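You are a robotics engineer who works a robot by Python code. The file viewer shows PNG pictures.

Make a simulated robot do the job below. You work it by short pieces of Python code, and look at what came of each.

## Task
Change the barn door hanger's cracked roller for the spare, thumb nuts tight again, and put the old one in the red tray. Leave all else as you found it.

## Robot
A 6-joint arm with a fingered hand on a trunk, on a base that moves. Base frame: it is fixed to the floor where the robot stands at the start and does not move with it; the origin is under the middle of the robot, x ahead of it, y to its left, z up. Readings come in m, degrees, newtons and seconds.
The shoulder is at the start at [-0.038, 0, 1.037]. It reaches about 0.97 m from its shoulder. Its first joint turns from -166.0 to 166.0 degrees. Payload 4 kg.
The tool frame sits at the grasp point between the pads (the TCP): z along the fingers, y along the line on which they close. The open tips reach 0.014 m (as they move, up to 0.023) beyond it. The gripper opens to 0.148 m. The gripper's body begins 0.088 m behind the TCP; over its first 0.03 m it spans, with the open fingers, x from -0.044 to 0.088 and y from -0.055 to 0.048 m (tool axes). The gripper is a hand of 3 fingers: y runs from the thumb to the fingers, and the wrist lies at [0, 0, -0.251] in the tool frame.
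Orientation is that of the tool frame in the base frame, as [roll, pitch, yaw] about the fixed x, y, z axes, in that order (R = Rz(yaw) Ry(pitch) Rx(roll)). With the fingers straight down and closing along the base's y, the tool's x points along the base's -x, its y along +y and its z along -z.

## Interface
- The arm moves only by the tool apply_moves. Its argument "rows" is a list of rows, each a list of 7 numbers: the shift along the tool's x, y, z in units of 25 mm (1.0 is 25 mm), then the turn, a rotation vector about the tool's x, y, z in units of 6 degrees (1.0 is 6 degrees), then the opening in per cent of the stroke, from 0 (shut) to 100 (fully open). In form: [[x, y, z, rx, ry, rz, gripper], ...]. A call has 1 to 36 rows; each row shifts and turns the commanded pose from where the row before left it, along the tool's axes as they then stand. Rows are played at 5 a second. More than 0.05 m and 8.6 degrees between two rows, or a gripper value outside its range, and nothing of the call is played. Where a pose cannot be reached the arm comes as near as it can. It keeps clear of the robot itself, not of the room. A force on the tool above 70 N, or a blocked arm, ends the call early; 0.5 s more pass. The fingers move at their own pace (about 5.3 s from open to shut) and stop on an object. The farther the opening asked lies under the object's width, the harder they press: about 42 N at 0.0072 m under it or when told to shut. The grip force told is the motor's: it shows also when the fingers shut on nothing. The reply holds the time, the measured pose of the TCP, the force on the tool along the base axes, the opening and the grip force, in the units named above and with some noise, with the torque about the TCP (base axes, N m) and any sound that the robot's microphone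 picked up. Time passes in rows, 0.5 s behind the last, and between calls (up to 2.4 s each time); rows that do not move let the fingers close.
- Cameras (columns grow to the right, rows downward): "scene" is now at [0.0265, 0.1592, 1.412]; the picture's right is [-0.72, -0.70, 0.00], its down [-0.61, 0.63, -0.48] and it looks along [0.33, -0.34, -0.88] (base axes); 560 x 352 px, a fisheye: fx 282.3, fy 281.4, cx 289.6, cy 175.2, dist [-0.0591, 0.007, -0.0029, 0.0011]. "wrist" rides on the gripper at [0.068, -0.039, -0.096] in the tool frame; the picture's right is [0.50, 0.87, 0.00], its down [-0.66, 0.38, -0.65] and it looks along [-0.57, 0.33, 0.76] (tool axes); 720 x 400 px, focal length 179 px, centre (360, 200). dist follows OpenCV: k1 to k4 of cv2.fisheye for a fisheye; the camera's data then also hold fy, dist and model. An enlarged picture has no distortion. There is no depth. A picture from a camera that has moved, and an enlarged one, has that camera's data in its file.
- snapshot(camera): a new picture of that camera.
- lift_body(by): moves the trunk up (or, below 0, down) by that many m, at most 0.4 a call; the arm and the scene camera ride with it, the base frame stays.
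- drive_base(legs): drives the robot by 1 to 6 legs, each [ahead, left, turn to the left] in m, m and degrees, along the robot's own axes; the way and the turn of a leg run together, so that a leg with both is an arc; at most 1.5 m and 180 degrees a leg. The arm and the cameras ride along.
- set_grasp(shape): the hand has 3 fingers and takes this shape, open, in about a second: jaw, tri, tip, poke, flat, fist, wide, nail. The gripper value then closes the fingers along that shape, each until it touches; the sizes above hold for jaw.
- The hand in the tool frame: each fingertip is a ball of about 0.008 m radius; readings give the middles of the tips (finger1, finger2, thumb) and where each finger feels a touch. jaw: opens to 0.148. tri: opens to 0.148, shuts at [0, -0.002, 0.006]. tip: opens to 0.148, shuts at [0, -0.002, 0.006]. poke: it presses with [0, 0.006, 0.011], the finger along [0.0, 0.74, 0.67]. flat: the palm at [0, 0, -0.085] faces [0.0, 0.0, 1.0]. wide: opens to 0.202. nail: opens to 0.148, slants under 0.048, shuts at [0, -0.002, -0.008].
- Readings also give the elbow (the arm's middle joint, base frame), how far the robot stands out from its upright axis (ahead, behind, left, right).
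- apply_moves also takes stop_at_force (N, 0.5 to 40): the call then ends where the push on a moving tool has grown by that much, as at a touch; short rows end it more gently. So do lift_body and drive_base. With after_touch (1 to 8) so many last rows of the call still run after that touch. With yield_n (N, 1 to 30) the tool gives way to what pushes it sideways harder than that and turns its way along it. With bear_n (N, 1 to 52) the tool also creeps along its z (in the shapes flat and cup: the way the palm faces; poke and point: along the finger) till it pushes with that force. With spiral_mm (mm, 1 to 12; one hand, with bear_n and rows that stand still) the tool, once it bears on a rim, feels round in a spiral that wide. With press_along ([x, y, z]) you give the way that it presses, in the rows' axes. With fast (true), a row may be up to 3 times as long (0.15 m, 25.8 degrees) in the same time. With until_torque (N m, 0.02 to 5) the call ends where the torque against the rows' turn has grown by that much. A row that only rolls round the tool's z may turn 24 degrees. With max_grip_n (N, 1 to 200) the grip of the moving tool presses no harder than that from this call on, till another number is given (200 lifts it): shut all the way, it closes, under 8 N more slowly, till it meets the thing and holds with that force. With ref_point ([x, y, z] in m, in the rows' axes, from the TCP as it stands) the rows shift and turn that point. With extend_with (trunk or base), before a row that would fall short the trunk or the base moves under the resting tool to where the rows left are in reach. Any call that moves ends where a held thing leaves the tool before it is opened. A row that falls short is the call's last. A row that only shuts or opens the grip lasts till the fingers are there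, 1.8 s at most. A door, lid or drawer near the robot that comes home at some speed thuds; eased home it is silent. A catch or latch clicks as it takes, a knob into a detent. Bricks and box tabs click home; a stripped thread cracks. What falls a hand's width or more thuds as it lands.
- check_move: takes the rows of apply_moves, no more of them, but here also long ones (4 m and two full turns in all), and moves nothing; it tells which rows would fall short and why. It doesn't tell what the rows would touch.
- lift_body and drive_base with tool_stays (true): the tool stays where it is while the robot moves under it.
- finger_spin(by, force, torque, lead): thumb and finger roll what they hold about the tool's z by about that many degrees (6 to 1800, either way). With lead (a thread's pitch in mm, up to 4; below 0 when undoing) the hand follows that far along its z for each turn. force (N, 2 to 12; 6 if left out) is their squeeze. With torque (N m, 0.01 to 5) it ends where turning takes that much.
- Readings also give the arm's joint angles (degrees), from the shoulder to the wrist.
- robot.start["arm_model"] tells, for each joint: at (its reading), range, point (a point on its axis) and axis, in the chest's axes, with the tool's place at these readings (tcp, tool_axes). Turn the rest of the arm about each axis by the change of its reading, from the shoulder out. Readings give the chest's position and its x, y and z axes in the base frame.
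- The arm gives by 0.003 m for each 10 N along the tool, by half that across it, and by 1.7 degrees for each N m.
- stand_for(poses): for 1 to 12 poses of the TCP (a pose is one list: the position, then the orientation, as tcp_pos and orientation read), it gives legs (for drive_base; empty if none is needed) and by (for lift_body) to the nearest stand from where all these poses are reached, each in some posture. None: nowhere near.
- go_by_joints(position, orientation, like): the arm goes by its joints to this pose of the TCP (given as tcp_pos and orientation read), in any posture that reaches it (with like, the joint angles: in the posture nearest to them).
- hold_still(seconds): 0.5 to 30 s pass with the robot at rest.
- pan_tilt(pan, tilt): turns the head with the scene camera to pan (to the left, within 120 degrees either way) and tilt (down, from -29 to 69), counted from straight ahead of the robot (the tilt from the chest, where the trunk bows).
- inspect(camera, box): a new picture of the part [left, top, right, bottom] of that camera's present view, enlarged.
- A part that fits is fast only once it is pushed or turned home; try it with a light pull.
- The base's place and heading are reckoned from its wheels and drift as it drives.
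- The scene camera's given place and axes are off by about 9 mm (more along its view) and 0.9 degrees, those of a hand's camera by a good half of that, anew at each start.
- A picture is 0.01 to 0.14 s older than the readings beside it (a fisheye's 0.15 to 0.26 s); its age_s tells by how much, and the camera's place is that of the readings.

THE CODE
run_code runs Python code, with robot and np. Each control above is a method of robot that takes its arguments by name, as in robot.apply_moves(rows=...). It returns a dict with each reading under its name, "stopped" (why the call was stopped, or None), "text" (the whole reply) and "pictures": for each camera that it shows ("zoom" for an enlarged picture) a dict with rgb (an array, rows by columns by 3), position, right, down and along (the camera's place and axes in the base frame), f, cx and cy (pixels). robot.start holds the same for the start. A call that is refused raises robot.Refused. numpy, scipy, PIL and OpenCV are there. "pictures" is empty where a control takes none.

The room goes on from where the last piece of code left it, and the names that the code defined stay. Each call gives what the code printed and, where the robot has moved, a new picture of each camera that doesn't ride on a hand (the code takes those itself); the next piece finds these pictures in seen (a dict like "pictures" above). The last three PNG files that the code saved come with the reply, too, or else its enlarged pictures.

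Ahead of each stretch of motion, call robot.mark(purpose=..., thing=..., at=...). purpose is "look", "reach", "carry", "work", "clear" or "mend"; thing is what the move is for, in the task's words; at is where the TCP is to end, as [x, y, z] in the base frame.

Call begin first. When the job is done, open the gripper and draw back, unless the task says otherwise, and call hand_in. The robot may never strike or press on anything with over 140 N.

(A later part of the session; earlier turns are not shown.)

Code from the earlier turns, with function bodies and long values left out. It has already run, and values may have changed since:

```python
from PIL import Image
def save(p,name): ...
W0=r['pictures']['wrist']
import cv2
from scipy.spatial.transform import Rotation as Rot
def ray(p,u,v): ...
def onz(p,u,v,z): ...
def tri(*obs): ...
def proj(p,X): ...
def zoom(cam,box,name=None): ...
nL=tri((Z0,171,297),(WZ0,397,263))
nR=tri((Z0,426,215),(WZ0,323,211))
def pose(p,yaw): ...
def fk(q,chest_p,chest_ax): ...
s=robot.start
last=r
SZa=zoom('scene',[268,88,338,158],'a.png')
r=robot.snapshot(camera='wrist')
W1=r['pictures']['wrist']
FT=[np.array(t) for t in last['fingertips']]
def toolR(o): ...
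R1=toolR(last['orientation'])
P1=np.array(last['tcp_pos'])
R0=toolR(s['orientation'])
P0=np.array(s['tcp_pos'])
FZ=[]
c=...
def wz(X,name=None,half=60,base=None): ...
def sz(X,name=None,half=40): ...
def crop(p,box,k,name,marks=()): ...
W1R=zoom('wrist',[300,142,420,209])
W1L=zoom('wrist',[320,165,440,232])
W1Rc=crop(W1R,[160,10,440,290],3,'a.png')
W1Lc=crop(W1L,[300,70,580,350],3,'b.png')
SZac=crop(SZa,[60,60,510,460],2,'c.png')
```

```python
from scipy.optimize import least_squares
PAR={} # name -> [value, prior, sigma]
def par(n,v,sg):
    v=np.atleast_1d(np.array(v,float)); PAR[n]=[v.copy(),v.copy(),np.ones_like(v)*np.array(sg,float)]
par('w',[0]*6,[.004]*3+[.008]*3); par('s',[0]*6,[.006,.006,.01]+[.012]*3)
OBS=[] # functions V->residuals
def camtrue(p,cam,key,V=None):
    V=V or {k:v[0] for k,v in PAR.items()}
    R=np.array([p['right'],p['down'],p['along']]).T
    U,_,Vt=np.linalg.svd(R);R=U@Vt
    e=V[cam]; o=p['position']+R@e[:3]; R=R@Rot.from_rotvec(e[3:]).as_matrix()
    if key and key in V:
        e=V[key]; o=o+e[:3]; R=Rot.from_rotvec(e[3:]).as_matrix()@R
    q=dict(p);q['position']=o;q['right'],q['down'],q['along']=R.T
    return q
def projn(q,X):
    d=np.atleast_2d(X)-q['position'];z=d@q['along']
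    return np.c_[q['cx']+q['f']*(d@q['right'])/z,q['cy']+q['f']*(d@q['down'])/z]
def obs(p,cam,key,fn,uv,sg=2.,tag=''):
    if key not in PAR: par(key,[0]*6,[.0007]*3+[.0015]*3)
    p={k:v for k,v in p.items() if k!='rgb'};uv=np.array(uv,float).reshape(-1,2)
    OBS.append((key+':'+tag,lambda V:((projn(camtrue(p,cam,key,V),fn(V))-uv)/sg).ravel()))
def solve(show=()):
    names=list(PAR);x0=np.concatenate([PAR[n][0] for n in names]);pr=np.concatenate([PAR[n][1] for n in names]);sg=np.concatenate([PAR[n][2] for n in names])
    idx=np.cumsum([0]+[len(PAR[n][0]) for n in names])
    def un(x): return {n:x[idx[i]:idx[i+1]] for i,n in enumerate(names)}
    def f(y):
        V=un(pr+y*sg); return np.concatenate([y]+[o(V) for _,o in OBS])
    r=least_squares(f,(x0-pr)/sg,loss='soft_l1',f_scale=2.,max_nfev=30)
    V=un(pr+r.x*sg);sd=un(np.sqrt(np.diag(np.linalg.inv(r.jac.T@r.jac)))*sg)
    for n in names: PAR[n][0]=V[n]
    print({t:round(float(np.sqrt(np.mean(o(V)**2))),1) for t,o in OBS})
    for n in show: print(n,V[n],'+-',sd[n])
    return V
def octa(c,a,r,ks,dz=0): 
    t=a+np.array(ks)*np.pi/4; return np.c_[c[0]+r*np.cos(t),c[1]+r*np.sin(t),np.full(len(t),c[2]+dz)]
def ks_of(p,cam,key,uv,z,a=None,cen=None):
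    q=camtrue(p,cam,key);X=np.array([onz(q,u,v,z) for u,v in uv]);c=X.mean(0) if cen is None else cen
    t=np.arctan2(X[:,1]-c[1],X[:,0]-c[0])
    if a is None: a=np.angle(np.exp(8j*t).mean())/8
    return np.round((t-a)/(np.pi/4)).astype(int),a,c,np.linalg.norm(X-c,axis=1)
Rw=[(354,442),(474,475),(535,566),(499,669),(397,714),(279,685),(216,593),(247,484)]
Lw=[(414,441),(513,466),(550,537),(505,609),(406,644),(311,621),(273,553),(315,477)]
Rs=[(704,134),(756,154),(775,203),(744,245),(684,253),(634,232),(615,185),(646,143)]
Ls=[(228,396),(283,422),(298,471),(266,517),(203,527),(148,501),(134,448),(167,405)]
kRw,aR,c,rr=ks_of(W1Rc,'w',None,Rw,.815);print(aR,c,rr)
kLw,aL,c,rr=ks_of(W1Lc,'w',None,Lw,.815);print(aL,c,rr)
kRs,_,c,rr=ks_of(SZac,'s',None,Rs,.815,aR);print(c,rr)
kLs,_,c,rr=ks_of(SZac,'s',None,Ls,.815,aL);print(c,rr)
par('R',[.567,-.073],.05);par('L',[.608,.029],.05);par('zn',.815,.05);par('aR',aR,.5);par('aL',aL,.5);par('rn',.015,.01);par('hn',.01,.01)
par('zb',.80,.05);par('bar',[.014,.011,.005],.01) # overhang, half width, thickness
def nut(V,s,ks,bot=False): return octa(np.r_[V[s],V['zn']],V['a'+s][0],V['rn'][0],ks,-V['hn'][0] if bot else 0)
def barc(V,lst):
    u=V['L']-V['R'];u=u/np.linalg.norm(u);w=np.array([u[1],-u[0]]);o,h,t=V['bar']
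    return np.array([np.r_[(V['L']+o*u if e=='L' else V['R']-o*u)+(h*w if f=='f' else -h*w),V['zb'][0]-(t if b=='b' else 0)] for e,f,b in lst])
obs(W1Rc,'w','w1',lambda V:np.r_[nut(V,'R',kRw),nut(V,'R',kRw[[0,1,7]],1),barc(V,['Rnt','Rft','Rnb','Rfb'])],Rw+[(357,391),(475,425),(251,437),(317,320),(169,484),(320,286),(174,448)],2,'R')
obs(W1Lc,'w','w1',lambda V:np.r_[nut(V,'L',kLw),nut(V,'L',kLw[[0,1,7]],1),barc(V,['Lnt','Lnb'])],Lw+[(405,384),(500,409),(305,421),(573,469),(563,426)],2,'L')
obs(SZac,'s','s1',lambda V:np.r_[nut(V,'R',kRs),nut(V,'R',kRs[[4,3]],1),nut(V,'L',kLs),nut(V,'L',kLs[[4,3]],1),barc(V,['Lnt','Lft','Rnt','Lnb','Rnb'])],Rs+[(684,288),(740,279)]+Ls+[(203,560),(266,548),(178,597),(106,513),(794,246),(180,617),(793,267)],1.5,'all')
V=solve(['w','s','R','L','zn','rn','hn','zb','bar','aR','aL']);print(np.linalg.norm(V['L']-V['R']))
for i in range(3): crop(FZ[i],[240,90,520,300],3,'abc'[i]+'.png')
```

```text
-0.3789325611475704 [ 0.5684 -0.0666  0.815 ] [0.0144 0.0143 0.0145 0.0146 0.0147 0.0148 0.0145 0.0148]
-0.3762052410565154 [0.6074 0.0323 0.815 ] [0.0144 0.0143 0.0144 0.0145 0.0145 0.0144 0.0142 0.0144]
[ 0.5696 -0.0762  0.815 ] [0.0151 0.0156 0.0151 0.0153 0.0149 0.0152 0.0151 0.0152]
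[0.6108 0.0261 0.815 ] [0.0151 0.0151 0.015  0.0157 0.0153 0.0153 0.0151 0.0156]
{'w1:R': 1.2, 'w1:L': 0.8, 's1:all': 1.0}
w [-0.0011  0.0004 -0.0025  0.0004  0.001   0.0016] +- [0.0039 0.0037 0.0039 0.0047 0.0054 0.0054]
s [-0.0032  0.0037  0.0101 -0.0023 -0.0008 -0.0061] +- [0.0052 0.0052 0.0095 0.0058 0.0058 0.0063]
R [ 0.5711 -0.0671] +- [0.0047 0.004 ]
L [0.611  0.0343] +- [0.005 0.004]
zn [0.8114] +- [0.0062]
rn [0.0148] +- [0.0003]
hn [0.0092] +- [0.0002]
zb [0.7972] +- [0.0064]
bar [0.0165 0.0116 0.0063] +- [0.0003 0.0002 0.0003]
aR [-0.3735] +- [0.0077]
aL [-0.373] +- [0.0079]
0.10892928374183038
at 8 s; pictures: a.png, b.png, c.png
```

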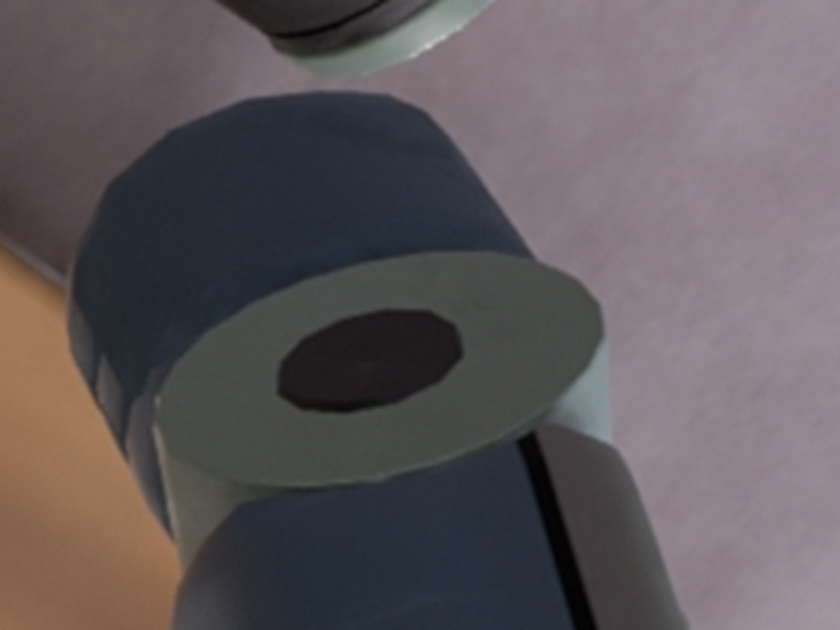

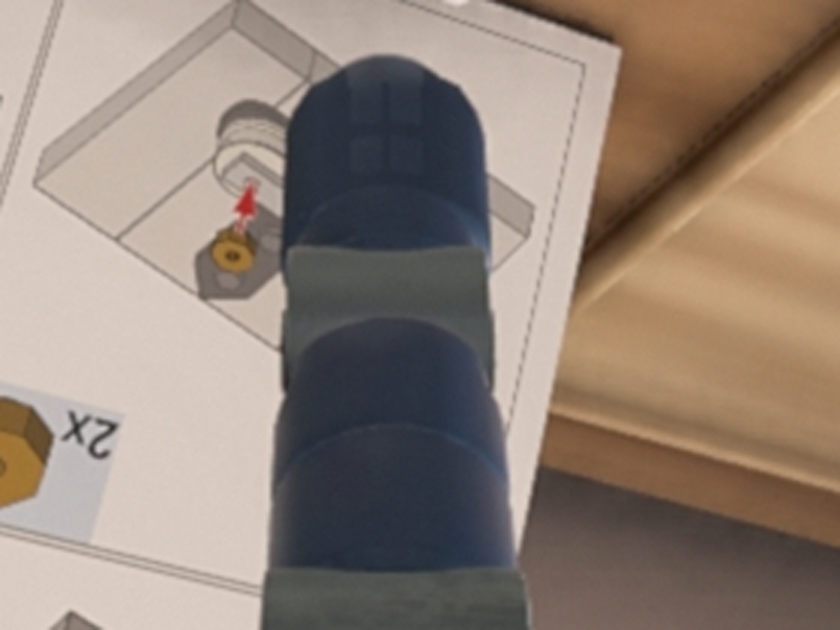

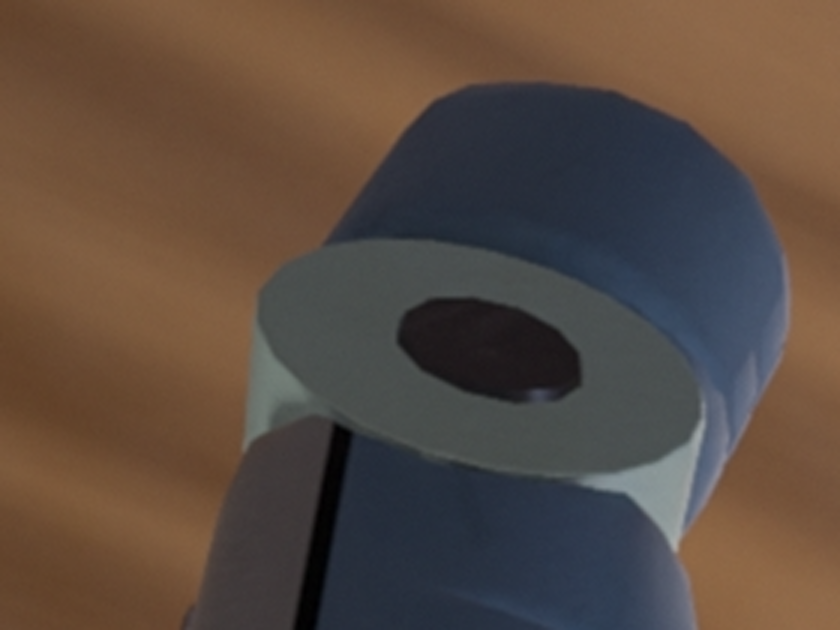

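```python
tl=np.radians(40.78)
CR=np.array([[.5,.8660254,0],[-.8660254*np.cos(tl),.5*np.cos(tl),-np.sin(tl)],[-.8660254*np.sin(tl),.5*np.sin(tl),np.cos(tl)]]).T
CP=np.array([0.0679,-0.0392,-0.096])
def tool_of(p):
    R=np.array([p['right'],p['down'],p['along']]).T;U,_,Vt=np.linalg.svd(R);R=U@Vt@CR.T
    return p['position']-R@CP,R
def wsnap(name=None):
    p=robot.snapshot(camera='wrist')['pictures']['wrist']
    if name: save(p,name)
    return p
def now(): return tool_of(wsnap())
def Rdown(psi): return toolR([180,0,psi])
def show(r):
    global last; last=r
    skip=('elbow','trunk travel','stands out','chest axes','head pan','shape')
    print('\n'.join(l for l in r['text'].split('\n') if not l.startswith(skip)))
    P,R=now();print('TCP',P,Rot.from_matrix(R).as_euler('xyz',degrees=True))
def path_rows(pts,psi,grip,step=0.03,blend=0.03,nmin=2,start=None,rot=(0,1),acc=0.012):
    P,R=start or now();pts=[P]+[np.array(p,float) for p in pts];dense=[pts[0]]
    for i in range(1,len(pts)-1):
        a,b,c=pts[i-1:i+2];la,lc=np.linalg.norm(b-a),np.linalg.norm(c-b)
        p0=b+(a-b)/la*min(blend,la/2);p2=b+(c-b)/lc*min(blend,lc/2)
        dense+=[(1-t)**2*p0+2*t*(1-t)*b+t*t*p2 for t in np.linspace(0,1,12)]
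    dense=np.array(dense+[pts[-1]]);sl=np.r_[0,np.cumsum(np.linalg.norm(np.diff(dense,axis=0),axis=1)+1e-9)];Ln=sl[-1]
    R2=R if psi is None else (psi if np.ndim(psi)==2 else Rdown(psi))
    rv=Rot.from_matrix(R.T@R2).as_rotvec()
    for n in range(nmin,37):
        k=np.arange(n);v=np.minimum(np.minimum((k+.6)*acc,(n-k-.4)*acc),step)
        if v.sum()<Ln and n<36: continue
        u=np.r_[0,np.cumsum(v)]/v.sum();w=np.clip((np.linspace(0,1,n+1)-rot[0])/(rot[1]-rot[0]),0,1)
        if np.degrees(np.linalg.norm(rv))*np.diff(w).max()<8.3: break
    X=np.array([np.interp(u*Ln,sl,dense[:,j]) for j in range(3)]).T;rows=[]
    for i in range(n):
        Ri=R@Rot.from_rotvec(rv*w[i]).as_matrix()
        g=grip((i+1)/n) if callable(grip) else grip
        rows.append([float(x) for x in np.r_[Ri.T@(X[i+1]-X[i])/.025,np.degrees(rv)*(w[i+1]-w[i])/6,g]])
    return rows
def G(w): return float(np.clip(w/0.148*100,0,100))
def go(pts,psi,grip,step=0.03,blend=0.03,nmin=2,rot=(0,1),acc=0.012,tail=0,**kw):
    rows=path_rows(pts,psi,grip,step,blend,nmin,rot=rot,acc=acc);rows+=[[0]*6+[rows[-1][6]]]*tail
    r=robot.apply_moves(rows=rows,**kw);print(len(rows),'rows');show(r);return r
print(now())
rows=path_rows([(0.571,-0.067,0.875)],91,G(.048),nmin=15)
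print(robot.check_move(rows=rows)['text'])
robot.mark(purpose='reach',thing='right thumb nut',at=[0.571,-0.067,0.815])
show(robot.set_grasp(shape='tip'))
r=go([(0.571,-0.067,0.875)],91,G(.048),nmin=15)
W2=wsnap('a.png');V={k:v[0] for k,v in PAR.items()}
W2R=wz(np.r_[V['R'],V['zn']],'b.png');W2L=wz(np.r_[V['L'],V['zn']],'c.png')
```

```text
(array([ 0.4851, -0.0732,  0.9627]), array([[-0.9801,  0.1985,  0.0008],
       [ 0.1985,  0.9801, -0.0003],
       [-0.0008, -0.0001, -1.    ]]))
every row is in reach
fingertips at the last pose, as now bent (base frame): [[0.61, 0.003, 0.87], [0.612, -0.139, 0.87], [0.488, -0.07, 0.87]]
time: 8.6
tcp_pos: [0.4842, -0.0742, 0.9645]
orientation: [180.0, 0.1, 168.5]
wrist_force: [-0.8, -0.3, -0.2]
wrist_torque: [-0.01, 0.01, 0.0]
grip_width: 0.1477
grasp_force: 0.0
fingertips: [[0.0706, 0.0406, 0.0062], [-0.0709, 0.0401, 0.0057], [-0.0006, -0.0829, 0.0054]]
joint angles: [49.6, 7.6, 0.0, 111.8, 9.9, 54.1, -145.0]
robot x, y, heading: [0.2878, 0.2825, -11.7]
chest position: [0.221, 0.2959, 1.0422]
stops so far: 1
TCP [ 0.4851 -0.0732  0.9627] [-179.9904    0.0465  168.553 ]
15 rows
time: 11.9
tcp_pos: [0.5693, -0.0675, 0.8766]
orientation: [179.9, 0.0, 90.9]
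wrist_force: [0.1, 0.5, 0.2]
wrist_torque: [0.0, 0.0, -0.01]
grip_width: 0.0478
grasp_force: 0.1
fingertips: [[0.0266, 0.0159, 0.0061], [-0.0272, 0.0156, 0.0056], [-0.0001, -0.0319, 0.0067]]
joint angles: [38.4, 19.9, 0.0, 107.8, 9.3, 44.4, -57.1]
joints allow a turn about the tool's z of: [230.0, -110.0]
robot x, y, heading: [0.2878, 0.2825, -11.7]
chest position: [0.2209, 0.2958, 1.0422]
stops so far: 1
TCP [ 0.5696 -0.0667  0.8757] [-179.9923    0.0708   90.8895]
at 12 s; pictures: scene, a.png, b.png, c.png
```

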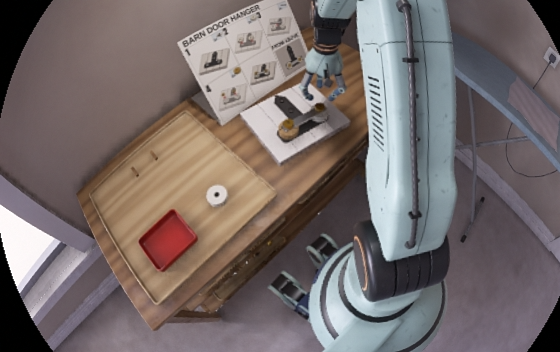

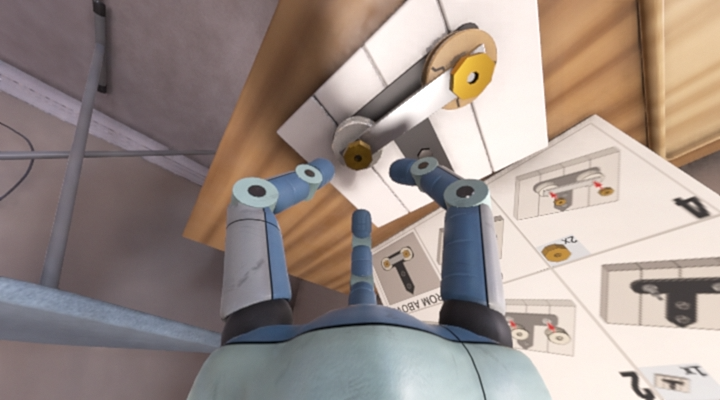

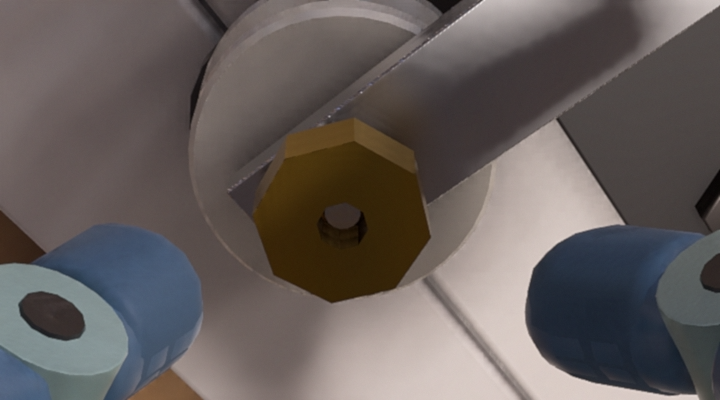

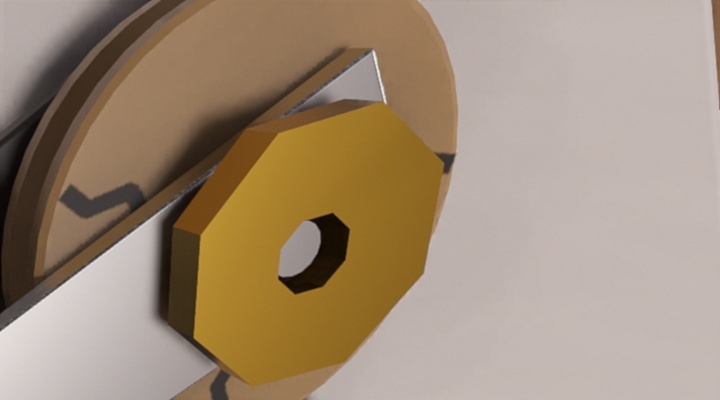

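```python
from scipy.ndimage import map_coordinates,gaussian_filter
def edge_pts(im,pts,nrm,w=4):
    sgrid=np.arange(-w,w+.01,.25);out=[];st=[]
    for c,n in zip(pts,nrm):
        t=np.array([-n[1],n[0]]);pr=0
        for o in(-1.5,0,1.5):
            xy=c+o*t+sgrid[:,None]*n-0.5
            pr=pr+np.array([map_coordinates(im[...,k],[xy[:,1],xy[:,0]],order=1,mode='nearest') for k in range(3)])
        g=np.linalg.norm(np.gradient(pr,axis=1),axis=0);g=gaussian_filter(g,2);i=g.argmax()
        out.append(c+sgrid[i]*n);st.append(g[i])
    return np.array(out),np.array(st)
def refine(p,uv,w=3.5):
    im=gaussian_filter(p['rgb'].astype(float),(.7,.7,0));uv=np.array(uv,float);Ls_=[];n=len(uv)
    for i in range(n):
        a,b=uv[i],uv[(i+1)%n];t=(b-a)/np.linalg.norm(b-a);nn=np.array([-t[1],t[0]]);ss=np.linspace(.12,.88,14)
        c=a+ss[:,None]*(b-a);e,st=edge_pts(im,c,[nn]*len(c),w);d=(e-c)@nn
        k=least_squares(lambda k:np.r_[k[0]*(1-ss)+k[1]*ss-d,.1*k],np.zeros(2),loss='soft_l1',f_scale=.4).x
        Ls_.append(np.cross(np.r_[a+k[0]*nn,1],np.r_[b+k[1]*nn,1]))
    o=np.array([np.cross(Ls_[i-1],Ls_[i]) for i in range(n)]);return o[:,:2]/o[:,2:]
R2=refine(W2R,[(354,141),(416,173),(430,236),(397,286),(333,303),(274,275),(252,217),(284,160)])
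L2=refine(W2L,[(381,102),(443,161),(424,272),(346,362),(252,386),(193,339),(200,235),(278,132)])
print(R2.T,L2.T)
kR2,_,c,rr=ks_of(W2R,'w',None,R2,.8114,aR);print(c,rr)
kL2,_,c,rr=ks_of(W2L,'w',None,L2,.8114,aL);print(c,rr)
obs(W2R,'w','w2',lambda V:nut(V,'R',kR2),R2,.7,'R');obs(W2L,'w','w2',lambda V:nut(V,'L',kL2),L2,.7,'L')
obs(W2R,'w','w2',lambda V:np.r_[nut(V,'R',kR2[[0,1,7]],1),barc(V,['Rnt'])],[(355,118),(413,150),(286,137),(229,191)],1.5,'Rb')
obs(W2L,'w','w2',lambda V:np.r_[nut(V,'L',kL2[[6,5]],1),barc(V,['Lnt'])],[(173,226),(168,322),(373,50)],1.5,'Lb')
V=solve(['w','s','R','L','zn','rn','hn','zb','bar','aR','aL','w1','w2']);print(np.linalg.norm(V['L']-V['R']))
S2z=sz([0.57,-0.067,0.86],'a.png',36)
W2F=zoom('wrist',[280,145,440,234],'b.png')
P2,R2m=now()
for t in last['fingertips']: print(proj(camtrue(S2z,'s','s1'),P2+R2m@t),proj(camtrue(W2F,'w',None),P2+R2m@t))
```

```text
[[354.6267 416.2166 430.9366 394.6595 331.4646 273.5516 252.2689 284.8554]
 [141.1904 175.3981 237.542  289.4563 303.2288 274.8565 216.0106 158.7506]] [[382.9397 444.2405 424.0075 346.098  252.2733 193.5943 200.4735 278.3058]
 [101.2274 163.0069 272.6658 361.7654 387.1685 338.016  235.4511 133.3515]]
[ 0.5701 -0.073   0.8114] [0.015  0.015  0.015  0.015  0.0149 0.015  0.015  0.015 ]
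[0.6109 0.0291 0.8114] [0.015  0.015  0.015  0.0151 0.0151 0.0151 0.015  0.015 ]
{'w1:R': 1.2, 'w1:L': 0.8, 's1:all': 1.0, 'w2:R': 0.4, 'w2:L': 0.6, 'w2:Rb': 0.8, 'w2:Lb': 0.7}
w [-0.0015 -0.0022 -0.0055 -0.0036 -0.0004  0.0016] +- [0.0013 0.003  0.0036 0.0025 0.0045 0.0049]
s [-0.001   0.0023  0.0136 -0.0001  0.0019 -0.0026] +- [0.0043 0.0045 0.0077 0.0055 0.0051 0.0059]
R [ 0.5673 -0.0693] +- [0.001 0.001]
L [0.6072 0.0313] +- [0.0014 0.0018]
zn [0.8147] +- [0.0047]
rn [0.0148] +- [0.0001]
hn [0.009] +- [0.0002]
zb [0.8006] +- [0.0048]
bar [0.0164 0.0115 0.0062] +- [0.0002 0.0001 0.0003]
aR [-0.3792] +- [0.0066]
aL [-0.3773] +- [0.0064]
w1 [-0.     -0.0001  0.0001  0.0003  0.0001 -0.0012] +- [0.0007 0.0007 0.0006 0.0014 0.0014 0.0014]
w2 [ 0.      0.0001 -0.0001 -0.0003  0.0002  0.0011] +- [0.0007 0.0007 0.0006 0.0014 0.0015 0.0014]
0.10821247546253862
[201.1996 295.3586] [545.3397 136.5843]
[271.4554 207.1116] [367.7381 343.1141]
[347.325  302.0473] [190.1884 130.7511]
at 12 s; pictures: a.png, b.png
```

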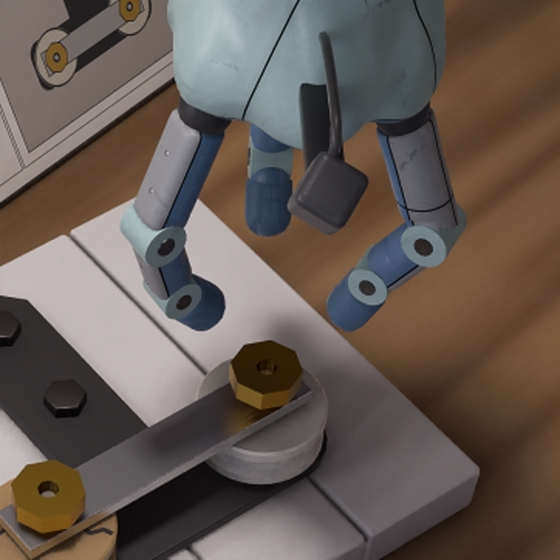

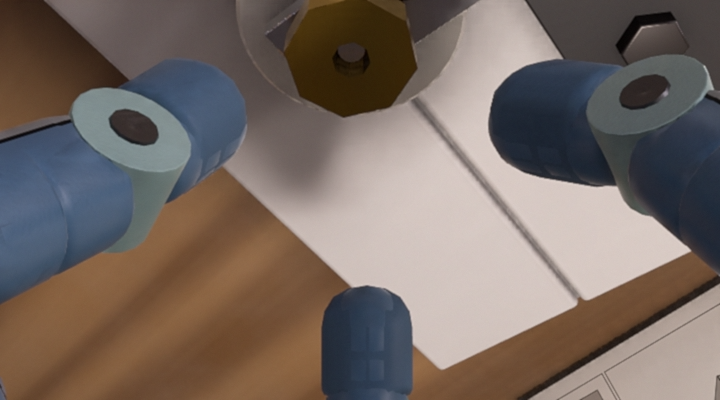

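```python
tips2=np.array([P2+R2m@t for t in last['fingertips']])
par('none',[0]*6,1e-6)
obs(W2F,'w','none',lambda V:tips2,[(545,122),(367,331),(191,114)],7,'tips')
obs(S2z,'s','s1',lambda V:tips2+V['w2'][:3],[(205,309),(268,214),(348,310)],3,'tips')
print(S2z['position'],SZa['position'],S2z['along'],SZa['along'])
V=solve(['w','s','R','L','zn','rn','hn','zb','bar']);print(np.linalg.norm(V['L']-V['R']))
ST=zoom('scene',[80,105,285,310],'a.png')
SSp=sz([0.661,0.29,0.76],'b.png',40)
SBl=sz([0.92,0.34,0.76],'c.png',36)
```

```text
[0.3458 0.4327 1.4121] [0.3459 0.4327 1.412 ] [ 0.2578 -0.4    -0.8795] [ 0.2577 -0.4001 -0.8795]
{'w1:R': 1.2, 'w1:L': 0.8, 's1:all': 1.0, 'w2:R': 0.4, 'w2:L': 0.6, 'w2:Rb': 0.8, 'w2:Lb': 0.7, 'none:tips': 0.3, 's1:tips': 1.0}
w [-0.0011  0.0005 -0.0074 -0.0034 -0.0022  0.0035] +- [0.0008 0.0006 0.0017 0.0025 0.0042 0.0047]
s [-0.0022 -0.0003  0.0129  0.0003  0.003  -0.0003] +- [0.004  0.0038 0.0059 0.0051 0.005  0.0055]
R [ 0.5676 -0.0695] +- [0.0009 0.0008]
L [0.6077 0.0307] +- [0.0012 0.0012]
zn [0.8184] +- [0.0014]
rn [0.0147] +- [0.0001]
hn [0.009] +- [0.0001]
zb [0.8044] +- [0.0015]
bar [0.0163 0.0114 0.0062] +- [0.0001 0.0001 0.0003]
0.10788568562402771
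at 12 s; pictures: a.png, b.png, c.png
```

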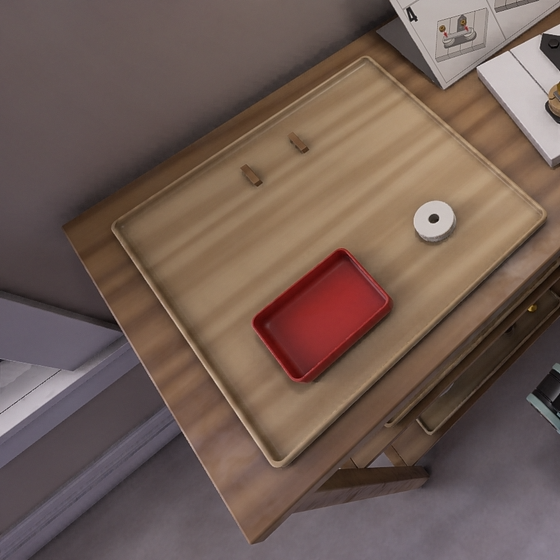

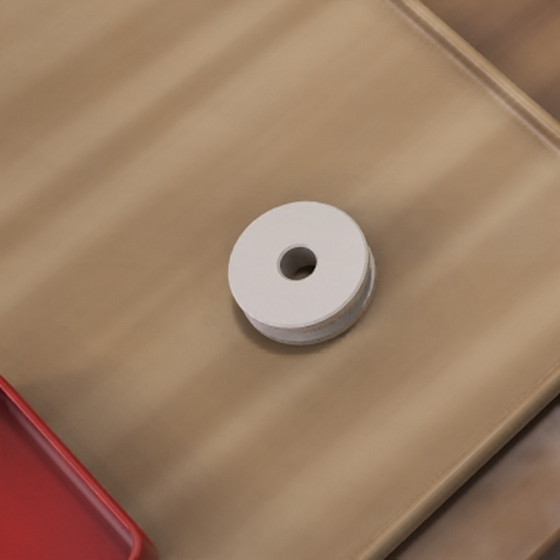

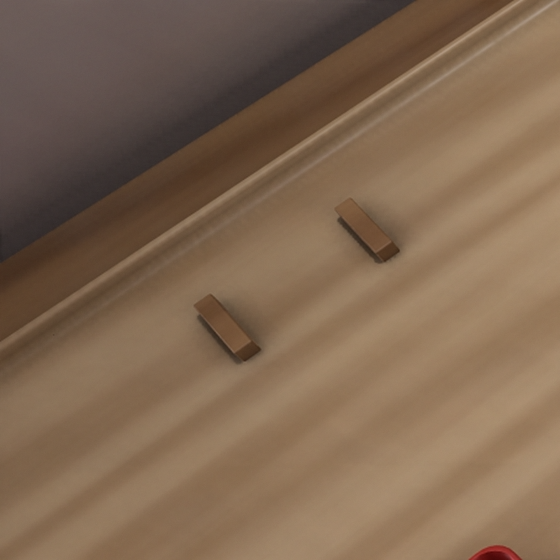

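```python
robot.mark(purpose='reach',thing='right thumb nut',at=[0.5676,-0.0695,0.8203])
r=go([(0.5676,-0.0695,0.8203)],91,G(.044),step=0.015,acc=0.008,stop_at_force=6)
W3=wsnap('a.png');W3R=wz(np.r_[V['R'],V['zn']],'b.png',half=70)
S3z=sz([0.57,-0.067,0.82],'c.png',36)
```

```text
6 rows
time: 14.6
tcp_pos: [0.5692, -0.0722, 0.8204]
orientation: [179.9, 0.0, 91.0]
wrist_force: [-0.1, -0.4, -0.4]
wrist_torque: [-0.04, -0.02, -0.02]
grip_width: 0.0441
grasp_force: 0.1
fingertips: [[0.0255, 0.015, 0.0055], [-0.0264, 0.0148, 0.0054], [-0.0001, -0.0301, 0.0063]]
joint angles: [38.1, 26.1, 0.0, 108.6, 10.7, 37.4, -58.8]
joints allow a turn about the tool's z of: [230.0, -110.0]
robot x, y, heading: [0.2878, 0.2825, -11.7]
chest position: [0.221, 0.2958, 1.0422]
stops so far: 1
TCP [ 0.5692 -0.0723  0.8204] [-179.9744    0.0666   91.1347]
at 15 s; pictures: scene, a.png, b.png, c.png
```

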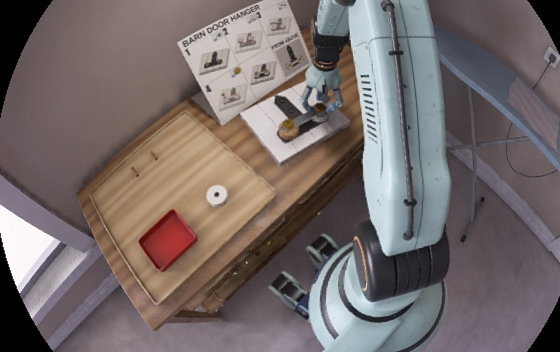

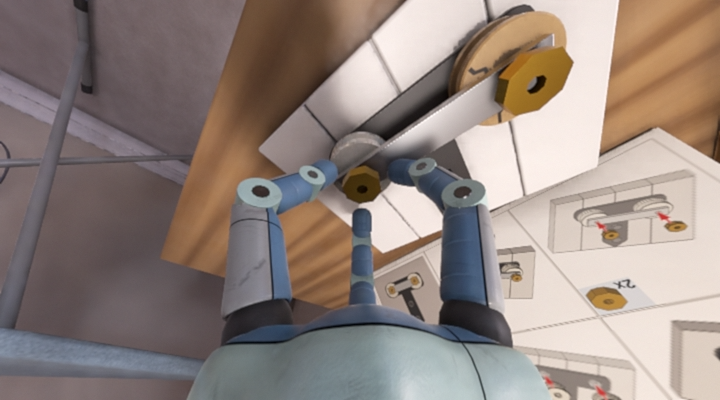

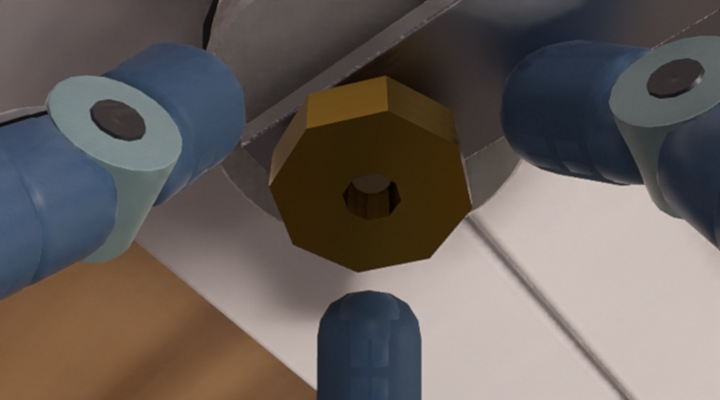

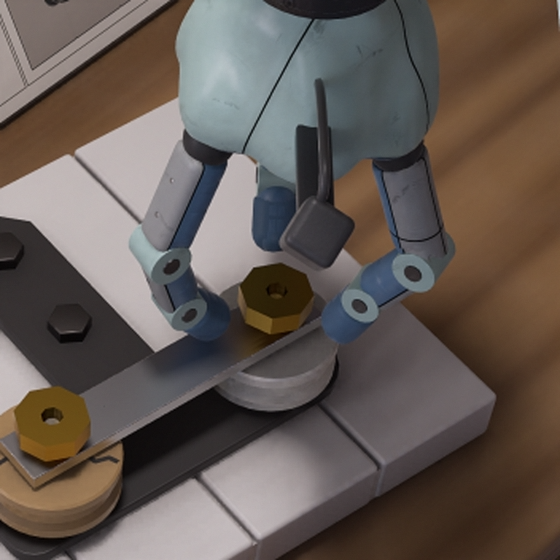

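```python
W3L=wz(np.r_[V['L'],V['zn']],'a.png',half=80,base=camtrue(W3,'w',None))
def yellow_poly(p,seed):
    hsv=cv2.cvtColor(p['rgb'],cv2.COLOR_RGB2HSV);return hsv
R3=refine(W3R,[(389,110),(457,141),(472,208),(430,258),(358,272),(294,245),(270,186),(308,128)])
kR3,_,c,rr=ks_of(W3R,'w',None,R3,.8184,aR);print(c,rr)
obs(W3R,'w','w3',lambda V:nut(V,'R',kR3),R3,.7,'R')
obs(W3R,'w','w3',lambda V:nut(V,'R',kR3[[0,1,7]],1),[(386,76),(451,107),(309,94)],1.5,'Rb')
for k in('w1','w2','w3'): PAR[k][2][:3]=.0012
V=solve(['w','R','L','zn','rn','hn','zb','w1','w2','w3'])
def intool(p,key,X):
    q=camtrue(p,'w',key);q0=camtrue(p,'w',None)
    A=np.array([q['right'],q['down'],q['along']]);B=np.array([q0['right'],q0['down'],q0['along']])
    P,R=tool_of(p);return R.T@(q0['position']+B.T@A@(X-q['position'])-P)
print('nut in tool',intool(W3R,'w3',np.r_[V['R'],V['zn']]),intool(W2R,'w2',np.r_[V['R'],V['zn']]))
print(projn(camtrue(W3L,'w','w3'),nut(V,'L',range(8))).T)
```

```text
[ 0.568  -0.0698  0.8184] [0.0147 0.0147 0.0146 0.0146 0.0146 0.0146 0.0146 0.0146]
{'w1:R': 1.2, 'w1:L': 0.8, 's1:all': 1.0, 'w2:R': 0.4, 'w2:L': 0.6, 'w2:Rb': 0.8, 'w2:Lb': 0.7, 'none:tips': 0.3, 's1:tips': 1.0, 'w3:R': 0.3, 'w3:Rb': 1.0}
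w [-0.0012  0.0004 -0.0073 -0.004  -0.0015  0.0038] +- [0.0008 0.0006 0.0018 0.0024 0.0042 0.0047]
R [ 0.5681 -0.0698] +- [0.001 0.001]
L [0.6082 0.0307] +- [0.0014 0.0013]
zn [0.8179] +- [0.0017]
rn [0.0147] +- [0.0001]
hn [0.0091] +- [0.0001]
zb [0.8038] +- [0.0017]
w1 [ 0.0001 -0.0008  0.     -0.0001  0.0002 -0.0012] +- [0.001  0.0011 0.0009 0.0014 0.0014 0.0013]
w2 [ 0.0002  0.0002 -0.0001 -0.0004 -0.0001  0.0011] +- [0.0008 0.0008 0.0008 0.0014 0.0014 0.0013]
w3 [-0.0003  0.0006  0.0002  0.0001 -0.0003  0.    ] +- [0.0008 0.0008 0.0009 0.0015 0.0015 0.0014]
nut in tool [ 0.002  -0.0008  0.0027] [-0.0032 -0.0019  0.0577]
[[365.6666 473.4746 524.3038 470.6326 341.2833 232.0593 205.7773 261.0515]
 [325.5599 231.3114 108.7195  36.2383  73.9964 189.4328 300.0142 351.13  ]]
at 15 s; pictures: a.png
```

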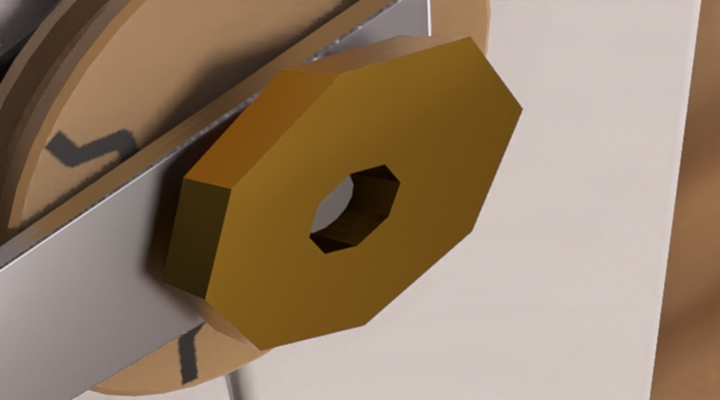

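```python
L3=refine(W3L,projn(camtrue(W3L,'w','w3'),nut(V,'L',range(8))))
obs(W3L,'w','w3',lambda V:nut(V,'L',range(8)),L3,.7,'L')
V=solve(['w','R','L','zn','rn','hn','zb','w3']);print(np.linalg.norm(V['L']-V['R']))
d=intool(W3R,'w3',np.r_[V['R'],V['zn']]);print(d)
def rel(d,grip,n=2,rz=0,tail=0,**kw):
    rows=[[float(x) for x in np.r_[np.array(d)/.025/n,0,0,rz/6/n,grip]]]*n+[[0]*6+[float(grip)]]*tail
    r=robot.apply_moves(rows=rows,**kw);show(r);return r
def toolcam(p):
    # the picture's camera, in the tool frame, with the calibrated mounting
    q=dict(p);q['position']=CP.copy();q['right'],q['down'],q['along']=CR.T
    return camtrue(q,'w',None)
def fitnut(p,c0,a0,tilt=False,name=None,ws=(12,5,3)):
    q=toolcam(p);x=np.r_[c0,a0,0,0];rn=PAR['rn'][0][0]
    def mod(x): return octa([0,0,0],x[3],rn,range(8))@Rot.from_rotvec([x[4],x[5],0]).as_matrix().T+x[:3]
    for w in ws:
        uv=refine(p,projn(q,mod(x)),w)
        rr=least_squares(lambda x:np.r_[(projn(q,mod(x))-uv).ravel(),x[4:]*(3 if tilt else 1e4)],x,loss='soft_l1',f_scale=.7,x_scale=[.001]*3+[.05]*3);x=rr.x
    if name:
        im=p['rgb'].copy()
        for u in projn(q,mod(x)): cv2.circle(im,(int(u[0]),int(u[1])),2,(255,0,0),-1)
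        Image.fromarray(im).save(name)
    print('nut top in tool',x[:3],'ang',np.degrees(x[3:]),'rms',np.sqrt(np.mean(rr.fun**2)).round(2));return x
r=rel(d-np.array([0,0,0.0016]),G(.037))
W4R=zoom('wrist',[300,152,420,219])
x=fitnut(W4R,[0,0,0.0016],np.radians(91+21.6),name='a.png')
```

```text
{'w1:R': 1.2, 'w1:L': 0.8, 's1:all': 1.0, 'w2:R': 0.4, 'w2:L': 0.6, 'w2:Rb': 0.8, 'w2:Lb': 0.6, 'none:tips': 0.3, 's1:tips': 1.0, 'w3:R': 0.3, 'w3:Rb': 1.0, 'w3:L': 0.4}
w [-0.0014  0.0004 -0.0074 -0.0042 -0.0005  0.0044] +- [0.0008 0.0006 0.0018 0.002  0.0041 0.0046]
R [ 0.568  -0.0698] +- [0.001 0.001]
L [0.6082 0.0307] +- [0.0014 0.0013]
zn [0.8179] +- [0.0017]
rn [0.0148] +- [0.0001]
hn [0.0091] +- [0.0001]
zb [0.8038] +- [0.0017]
w3 [-0.0004  0.0005  0.0002  0.0004 -0.0009  0.0001] +- [0.0008 0.0008 0.0009 0.0013 0.0015 0.0011]
0.10821974792149464
[ 0.002  -0.0008  0.0027]
time: 15.5
tcp_pos: [0.5661, -0.0712, 0.8214]
orientation: [179.9, 0.0, 91.0]
wrist_force: [-0.5, -0.1, 3.0]
wrist_torque: [0.08, -0.03, 0.06]
grip_width: 0.0344
grasp_force: 0.0
fingertips: [[0.0212, 0.013, 0.0059], [-0.0226, 0.0125, 0.0059], [0.0, -0.0267, 0.0068]]
touch: [[0.0208, 0.0112, 0.0148], -, -]
joint angles: [38.1, 25.9, 0.0, 109.2, 10.8, 37.0, -58.9]
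joints allow a turn about the tool's z of: [230.0, -110.0]
robot x, y, heading: [0.2878, 0.2825, -11.7]
chest position: [0.2209, 0.296, 1.0422]
stops so far: 1
TCP [ 0.568  -0.0699  0.8205] [179.969    0.0292  91.1986]
nut top in tool [-0.0005  0.0006  0.002 ] ang [112.9939   0.      -0.    ] rms 0.2
at 15 s; pictures: scene, a.png
```

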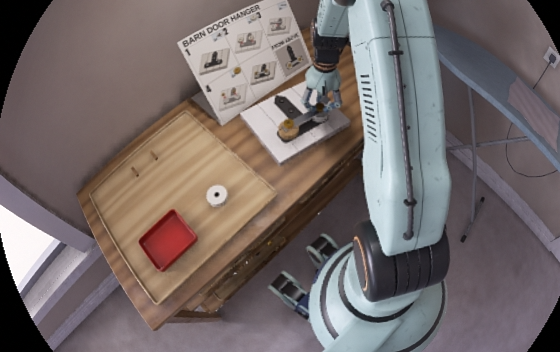

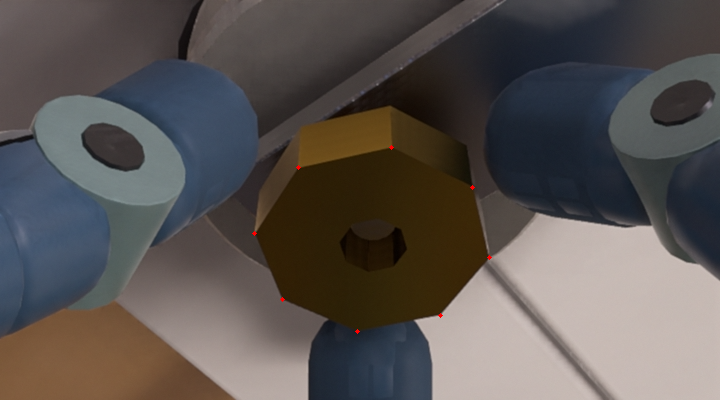

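```python
R4=refine(W4R,projn(camtrue(W4R,'w',None),nut(V,'R',range(8))),10);R4=refine(W4R,R4)
obs(W4R,'w','w4',lambda V:nut(V,'R',range(8)),R4,.7,'R')
P4,_=tool_of(W4R)
OBS.append(('touch4',lambda V:np.array([(P4[2]+V['w4'][2]-0.0146-V['zb'][0])/.0004])))
V=solve(['w','R','L','zn','rn','hn','zb','w4'])
x4=fitnut(W4R,[0,0,0.001],np.radians(113))
robot.mark(purpose='work',thing='right thumb nut',at=[0.568,-0.0698,0.823])
r=rel([0,0,-0.0018],G(.037),n=1)
r=robot.finger_spin(by=-360,force=10,lead=-1.25,torque=1.0);show(r)
W5R=zoom('wrist',[300,152,420,219],'a.png');wsnap('b.png');
```

```text
{'w1:R': 1.2, 'w1:L': 0.8, 's1:all': 1.0, 'w2:R': 0.4, 'w2:L': 0.6, 'w2:Rb': 0.8, 'w2:Lb': 0.6, 'none:tips': 0.4, 's1:tips': 1.0, 'w3:R': 0.3, 'w3:Rb': 1.0, 'w3:L': 0.3, 'w4:R': 0.3, 'touch4': 0.3}
w [-0.0015  0.0006 -0.0085 -0.0045  0.0002  0.004 ] +- [0.0007 0.0005 0.0012 0.0019 0.004  0.0045]
R [ 0.5678 -0.0695] +- [0.0007 0.0007]
L [0.6078 0.0308] +- [0.001  0.0011]
zn [0.8195] +- [0.0007]
rn [0.0147] +- [0.0001]
hn [0.009] +- [0.0001]
zb [0.8055] +- [0.0007]
w4 [-0.0003  0.0002 -0.0002  0.0001 -0.0001 -0.0004] +- [0.0005 0.0005 0.0006 0.0014 0.0014 0.0014]
nut top in tool [0.0002 0.0001 0.0007] ang [112.9441   0.       0.    ] rms 0.21
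time: 16.2
tcp_pos: [0.5681, -0.0685, 0.8202]
orientation: [179.9, 0.0, 91.0]
wrist_force: [-0.1, 0.2, 0.1]
wrist_torque: [-0.01, 0.02, -0.01]
grip_width: 0.0365
grasp_force: 0.2
fingertips: [[0.0238, 0.0144, 0.0063], [-0.0227, 0.0145, 0.0056], [0.0002, -0.0274, 0.0058]]
joint angles: [38.0, 25.8, 0.0, 109.1, 10.7, 37.2, -58.7]
joints allow a turn about the tool's z of: [230.0, -110.0]
robot x, y, heading: [0.2878, 0.2825, -11.7]
chest position: [0.2209, 0.2959, 1.0422]
stops so far: 1
TCP [ 0.568  -0.0695  0.82  ] [179.9228   0.0763  91.1558]
time: 44.3
tcp_pos: [0.5676, -0.0697, 0.8216]
orientation: [179.7, -0.3, 90.7]
wrist_force: [-0.3, 0.0, -0.2]
mean force: [-0.17, -0.1, -0.48]
wrist_torque: [0.01, 0.0, 0.0]
grip_width: 0.0341
grasp_force: 0.0
fingertips: [[0.0209, 0.0121, 0.0059], [-0.0222, 0.0131, 0.0059], [0.0002, -0.0252, 0.0046]]
joint angles: [38.2, 25.7, 0.0, 109.1, 11.2, 37.4, -59.0]
robot x, y, heading: [0.2878, 0.2825, -11.7]
chest position: [0.221, 0.2959, 1.0422]
stops so far: 1
fingers rolled: -360.0
strokes: 4
TCP [ 0.5676 -0.0691  0.8212] [179.7916  -0.2099  90.9014]
at 44 s; pictures: scene, a.png, b.png
```

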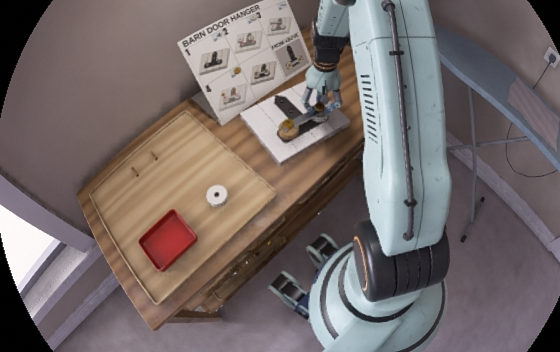

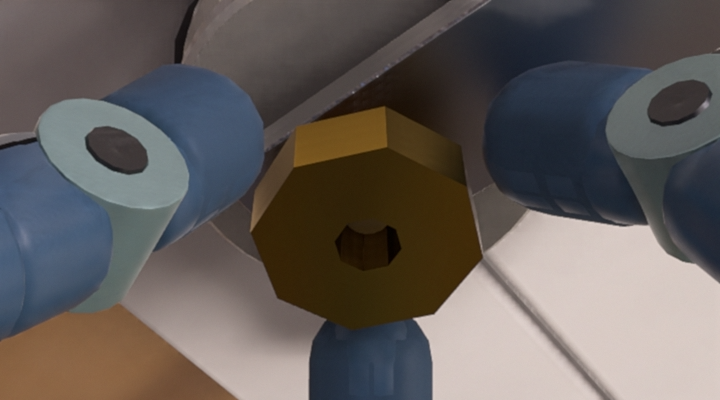

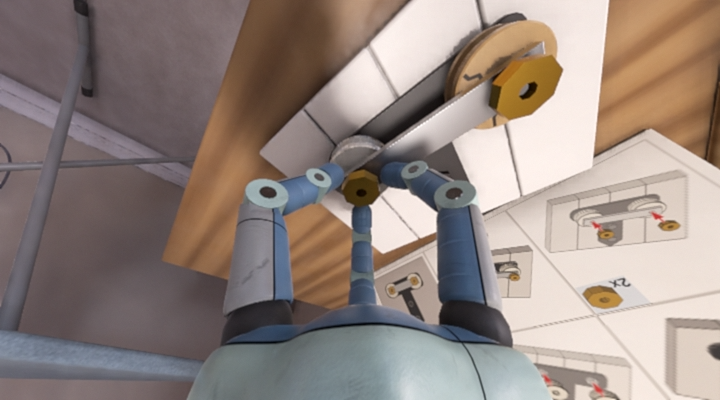

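```python
x5=fitnut(W5R,[0,0,0.001],np.radians(113))
a=crop(W4R,[330,205,420,285],8,None);b=crop(W5R,[330,205,420,285],8,None)
im=np.concatenate([a['rgb'],b['rgb']],1);im=np.clip(im.astype(float)*2.2,0,255).astype('uint8');Image.fromarray(im).save('a.png')
for p,x in((a,x4),(b,x5)):
    q=toolcam(p)
    print([projn(q,x[:3]+np.array([-.866*.0036,.5*.0036,dz]))[0].round(0) for dz in(0,.004,.005,.006,.007,.008)])
```

```text
nut top in tool [-0.0005 -0.0002  0.0014] ang [113.335   0.     -0.   ] rms 0.29
[array([346., 504.]), array([343., 345.]), array([342., 306.]), array([341., 268.]), array([340., 230.]), array([340., 192.])]
[array([305., 498.]), array([303., 340.]), array([303., 302.]), array([302., 264.]), array([302., 226.]), array([301., 189.])]
at 44 s; pictures: a.png
```

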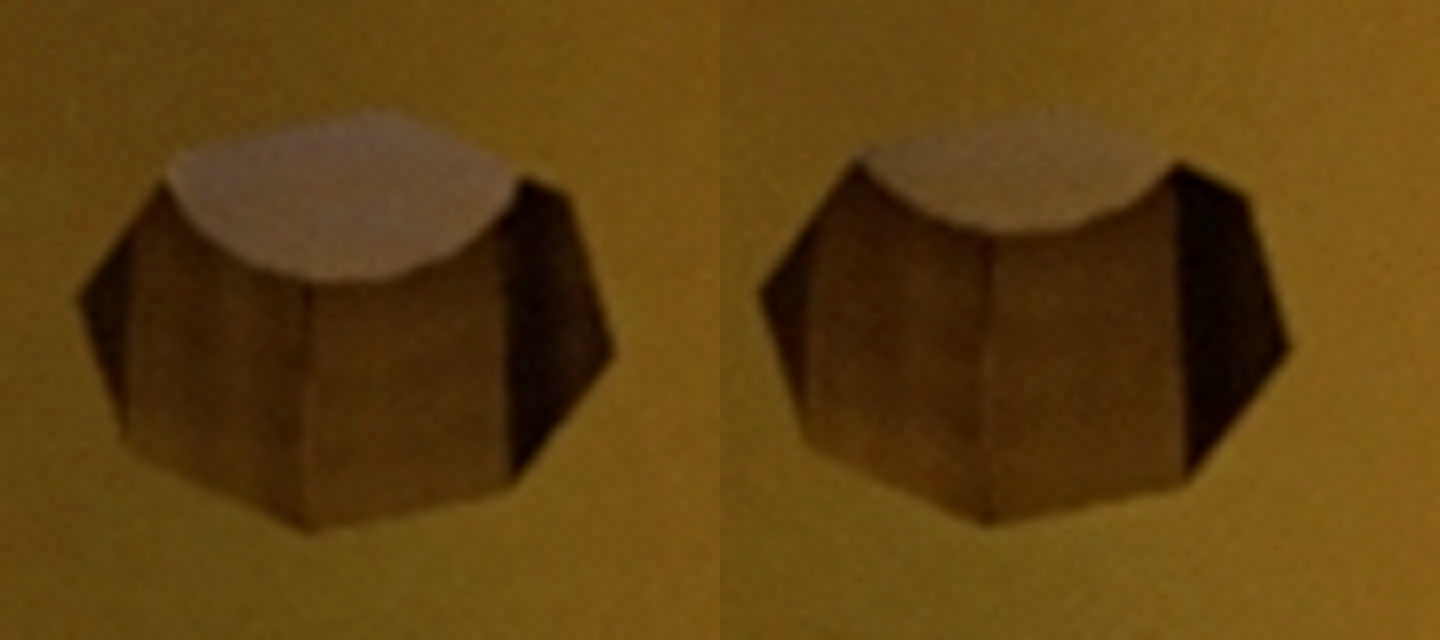

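```python
robot.mark(purpose='work',thing='right thumb nut',at=[0.568,-0.0695,0.829])
r=robot.finger_spin(by=-1800,force=7,lead=-1.25);show(r)
W6R=zoom('wrist',[300,152,420,219]);wsnap('b.png')
x6=fitnut(W6R,[0,0,0.001],np.radians(113),name='a.png')
S6z=sz([0.57,-0.067,0.82],'c.png',36)
```

```text
time: 113.4
tcp_pos: [0.568, -0.0712, 0.8228]
orientation: [179.8, -0.4, -179.0]
wrist_force: [0.3, -0.3, 0.4]
mean force: [-0.35, 0.83, -0.22]
wrist_torque: [-0.03, 0.0, 0.01]
grip_width: 0.0338
grasp_force: 0.0
fingertips: [[0.0234, 0.013, 0.0074], [-0.0227, 0.0132, 0.0064], [-0.0003, -0.0266, 0.0064]]
joint angles: [38.1, 25.7, 0.0, 108.6, 10.2, 38.2, -148.2]
robot x, y, heading: [0.2878, 0.2825, -11.7]
chest position: [0.221, 0.2959, 1.0422]
stops so far: 1
fingers rolled: -990.0
strokes: 9
TCP [ 0.5672 -0.0703  0.8225] [ 179.8352   -0.4675 -179.0439]
nut top in tool [ 0.0001  0.0012 -0.0006] ang [121.2749   0.      -0.0001] rms 0.93
at 113 s; pictures: scene, b.png, a.png, c.png
```

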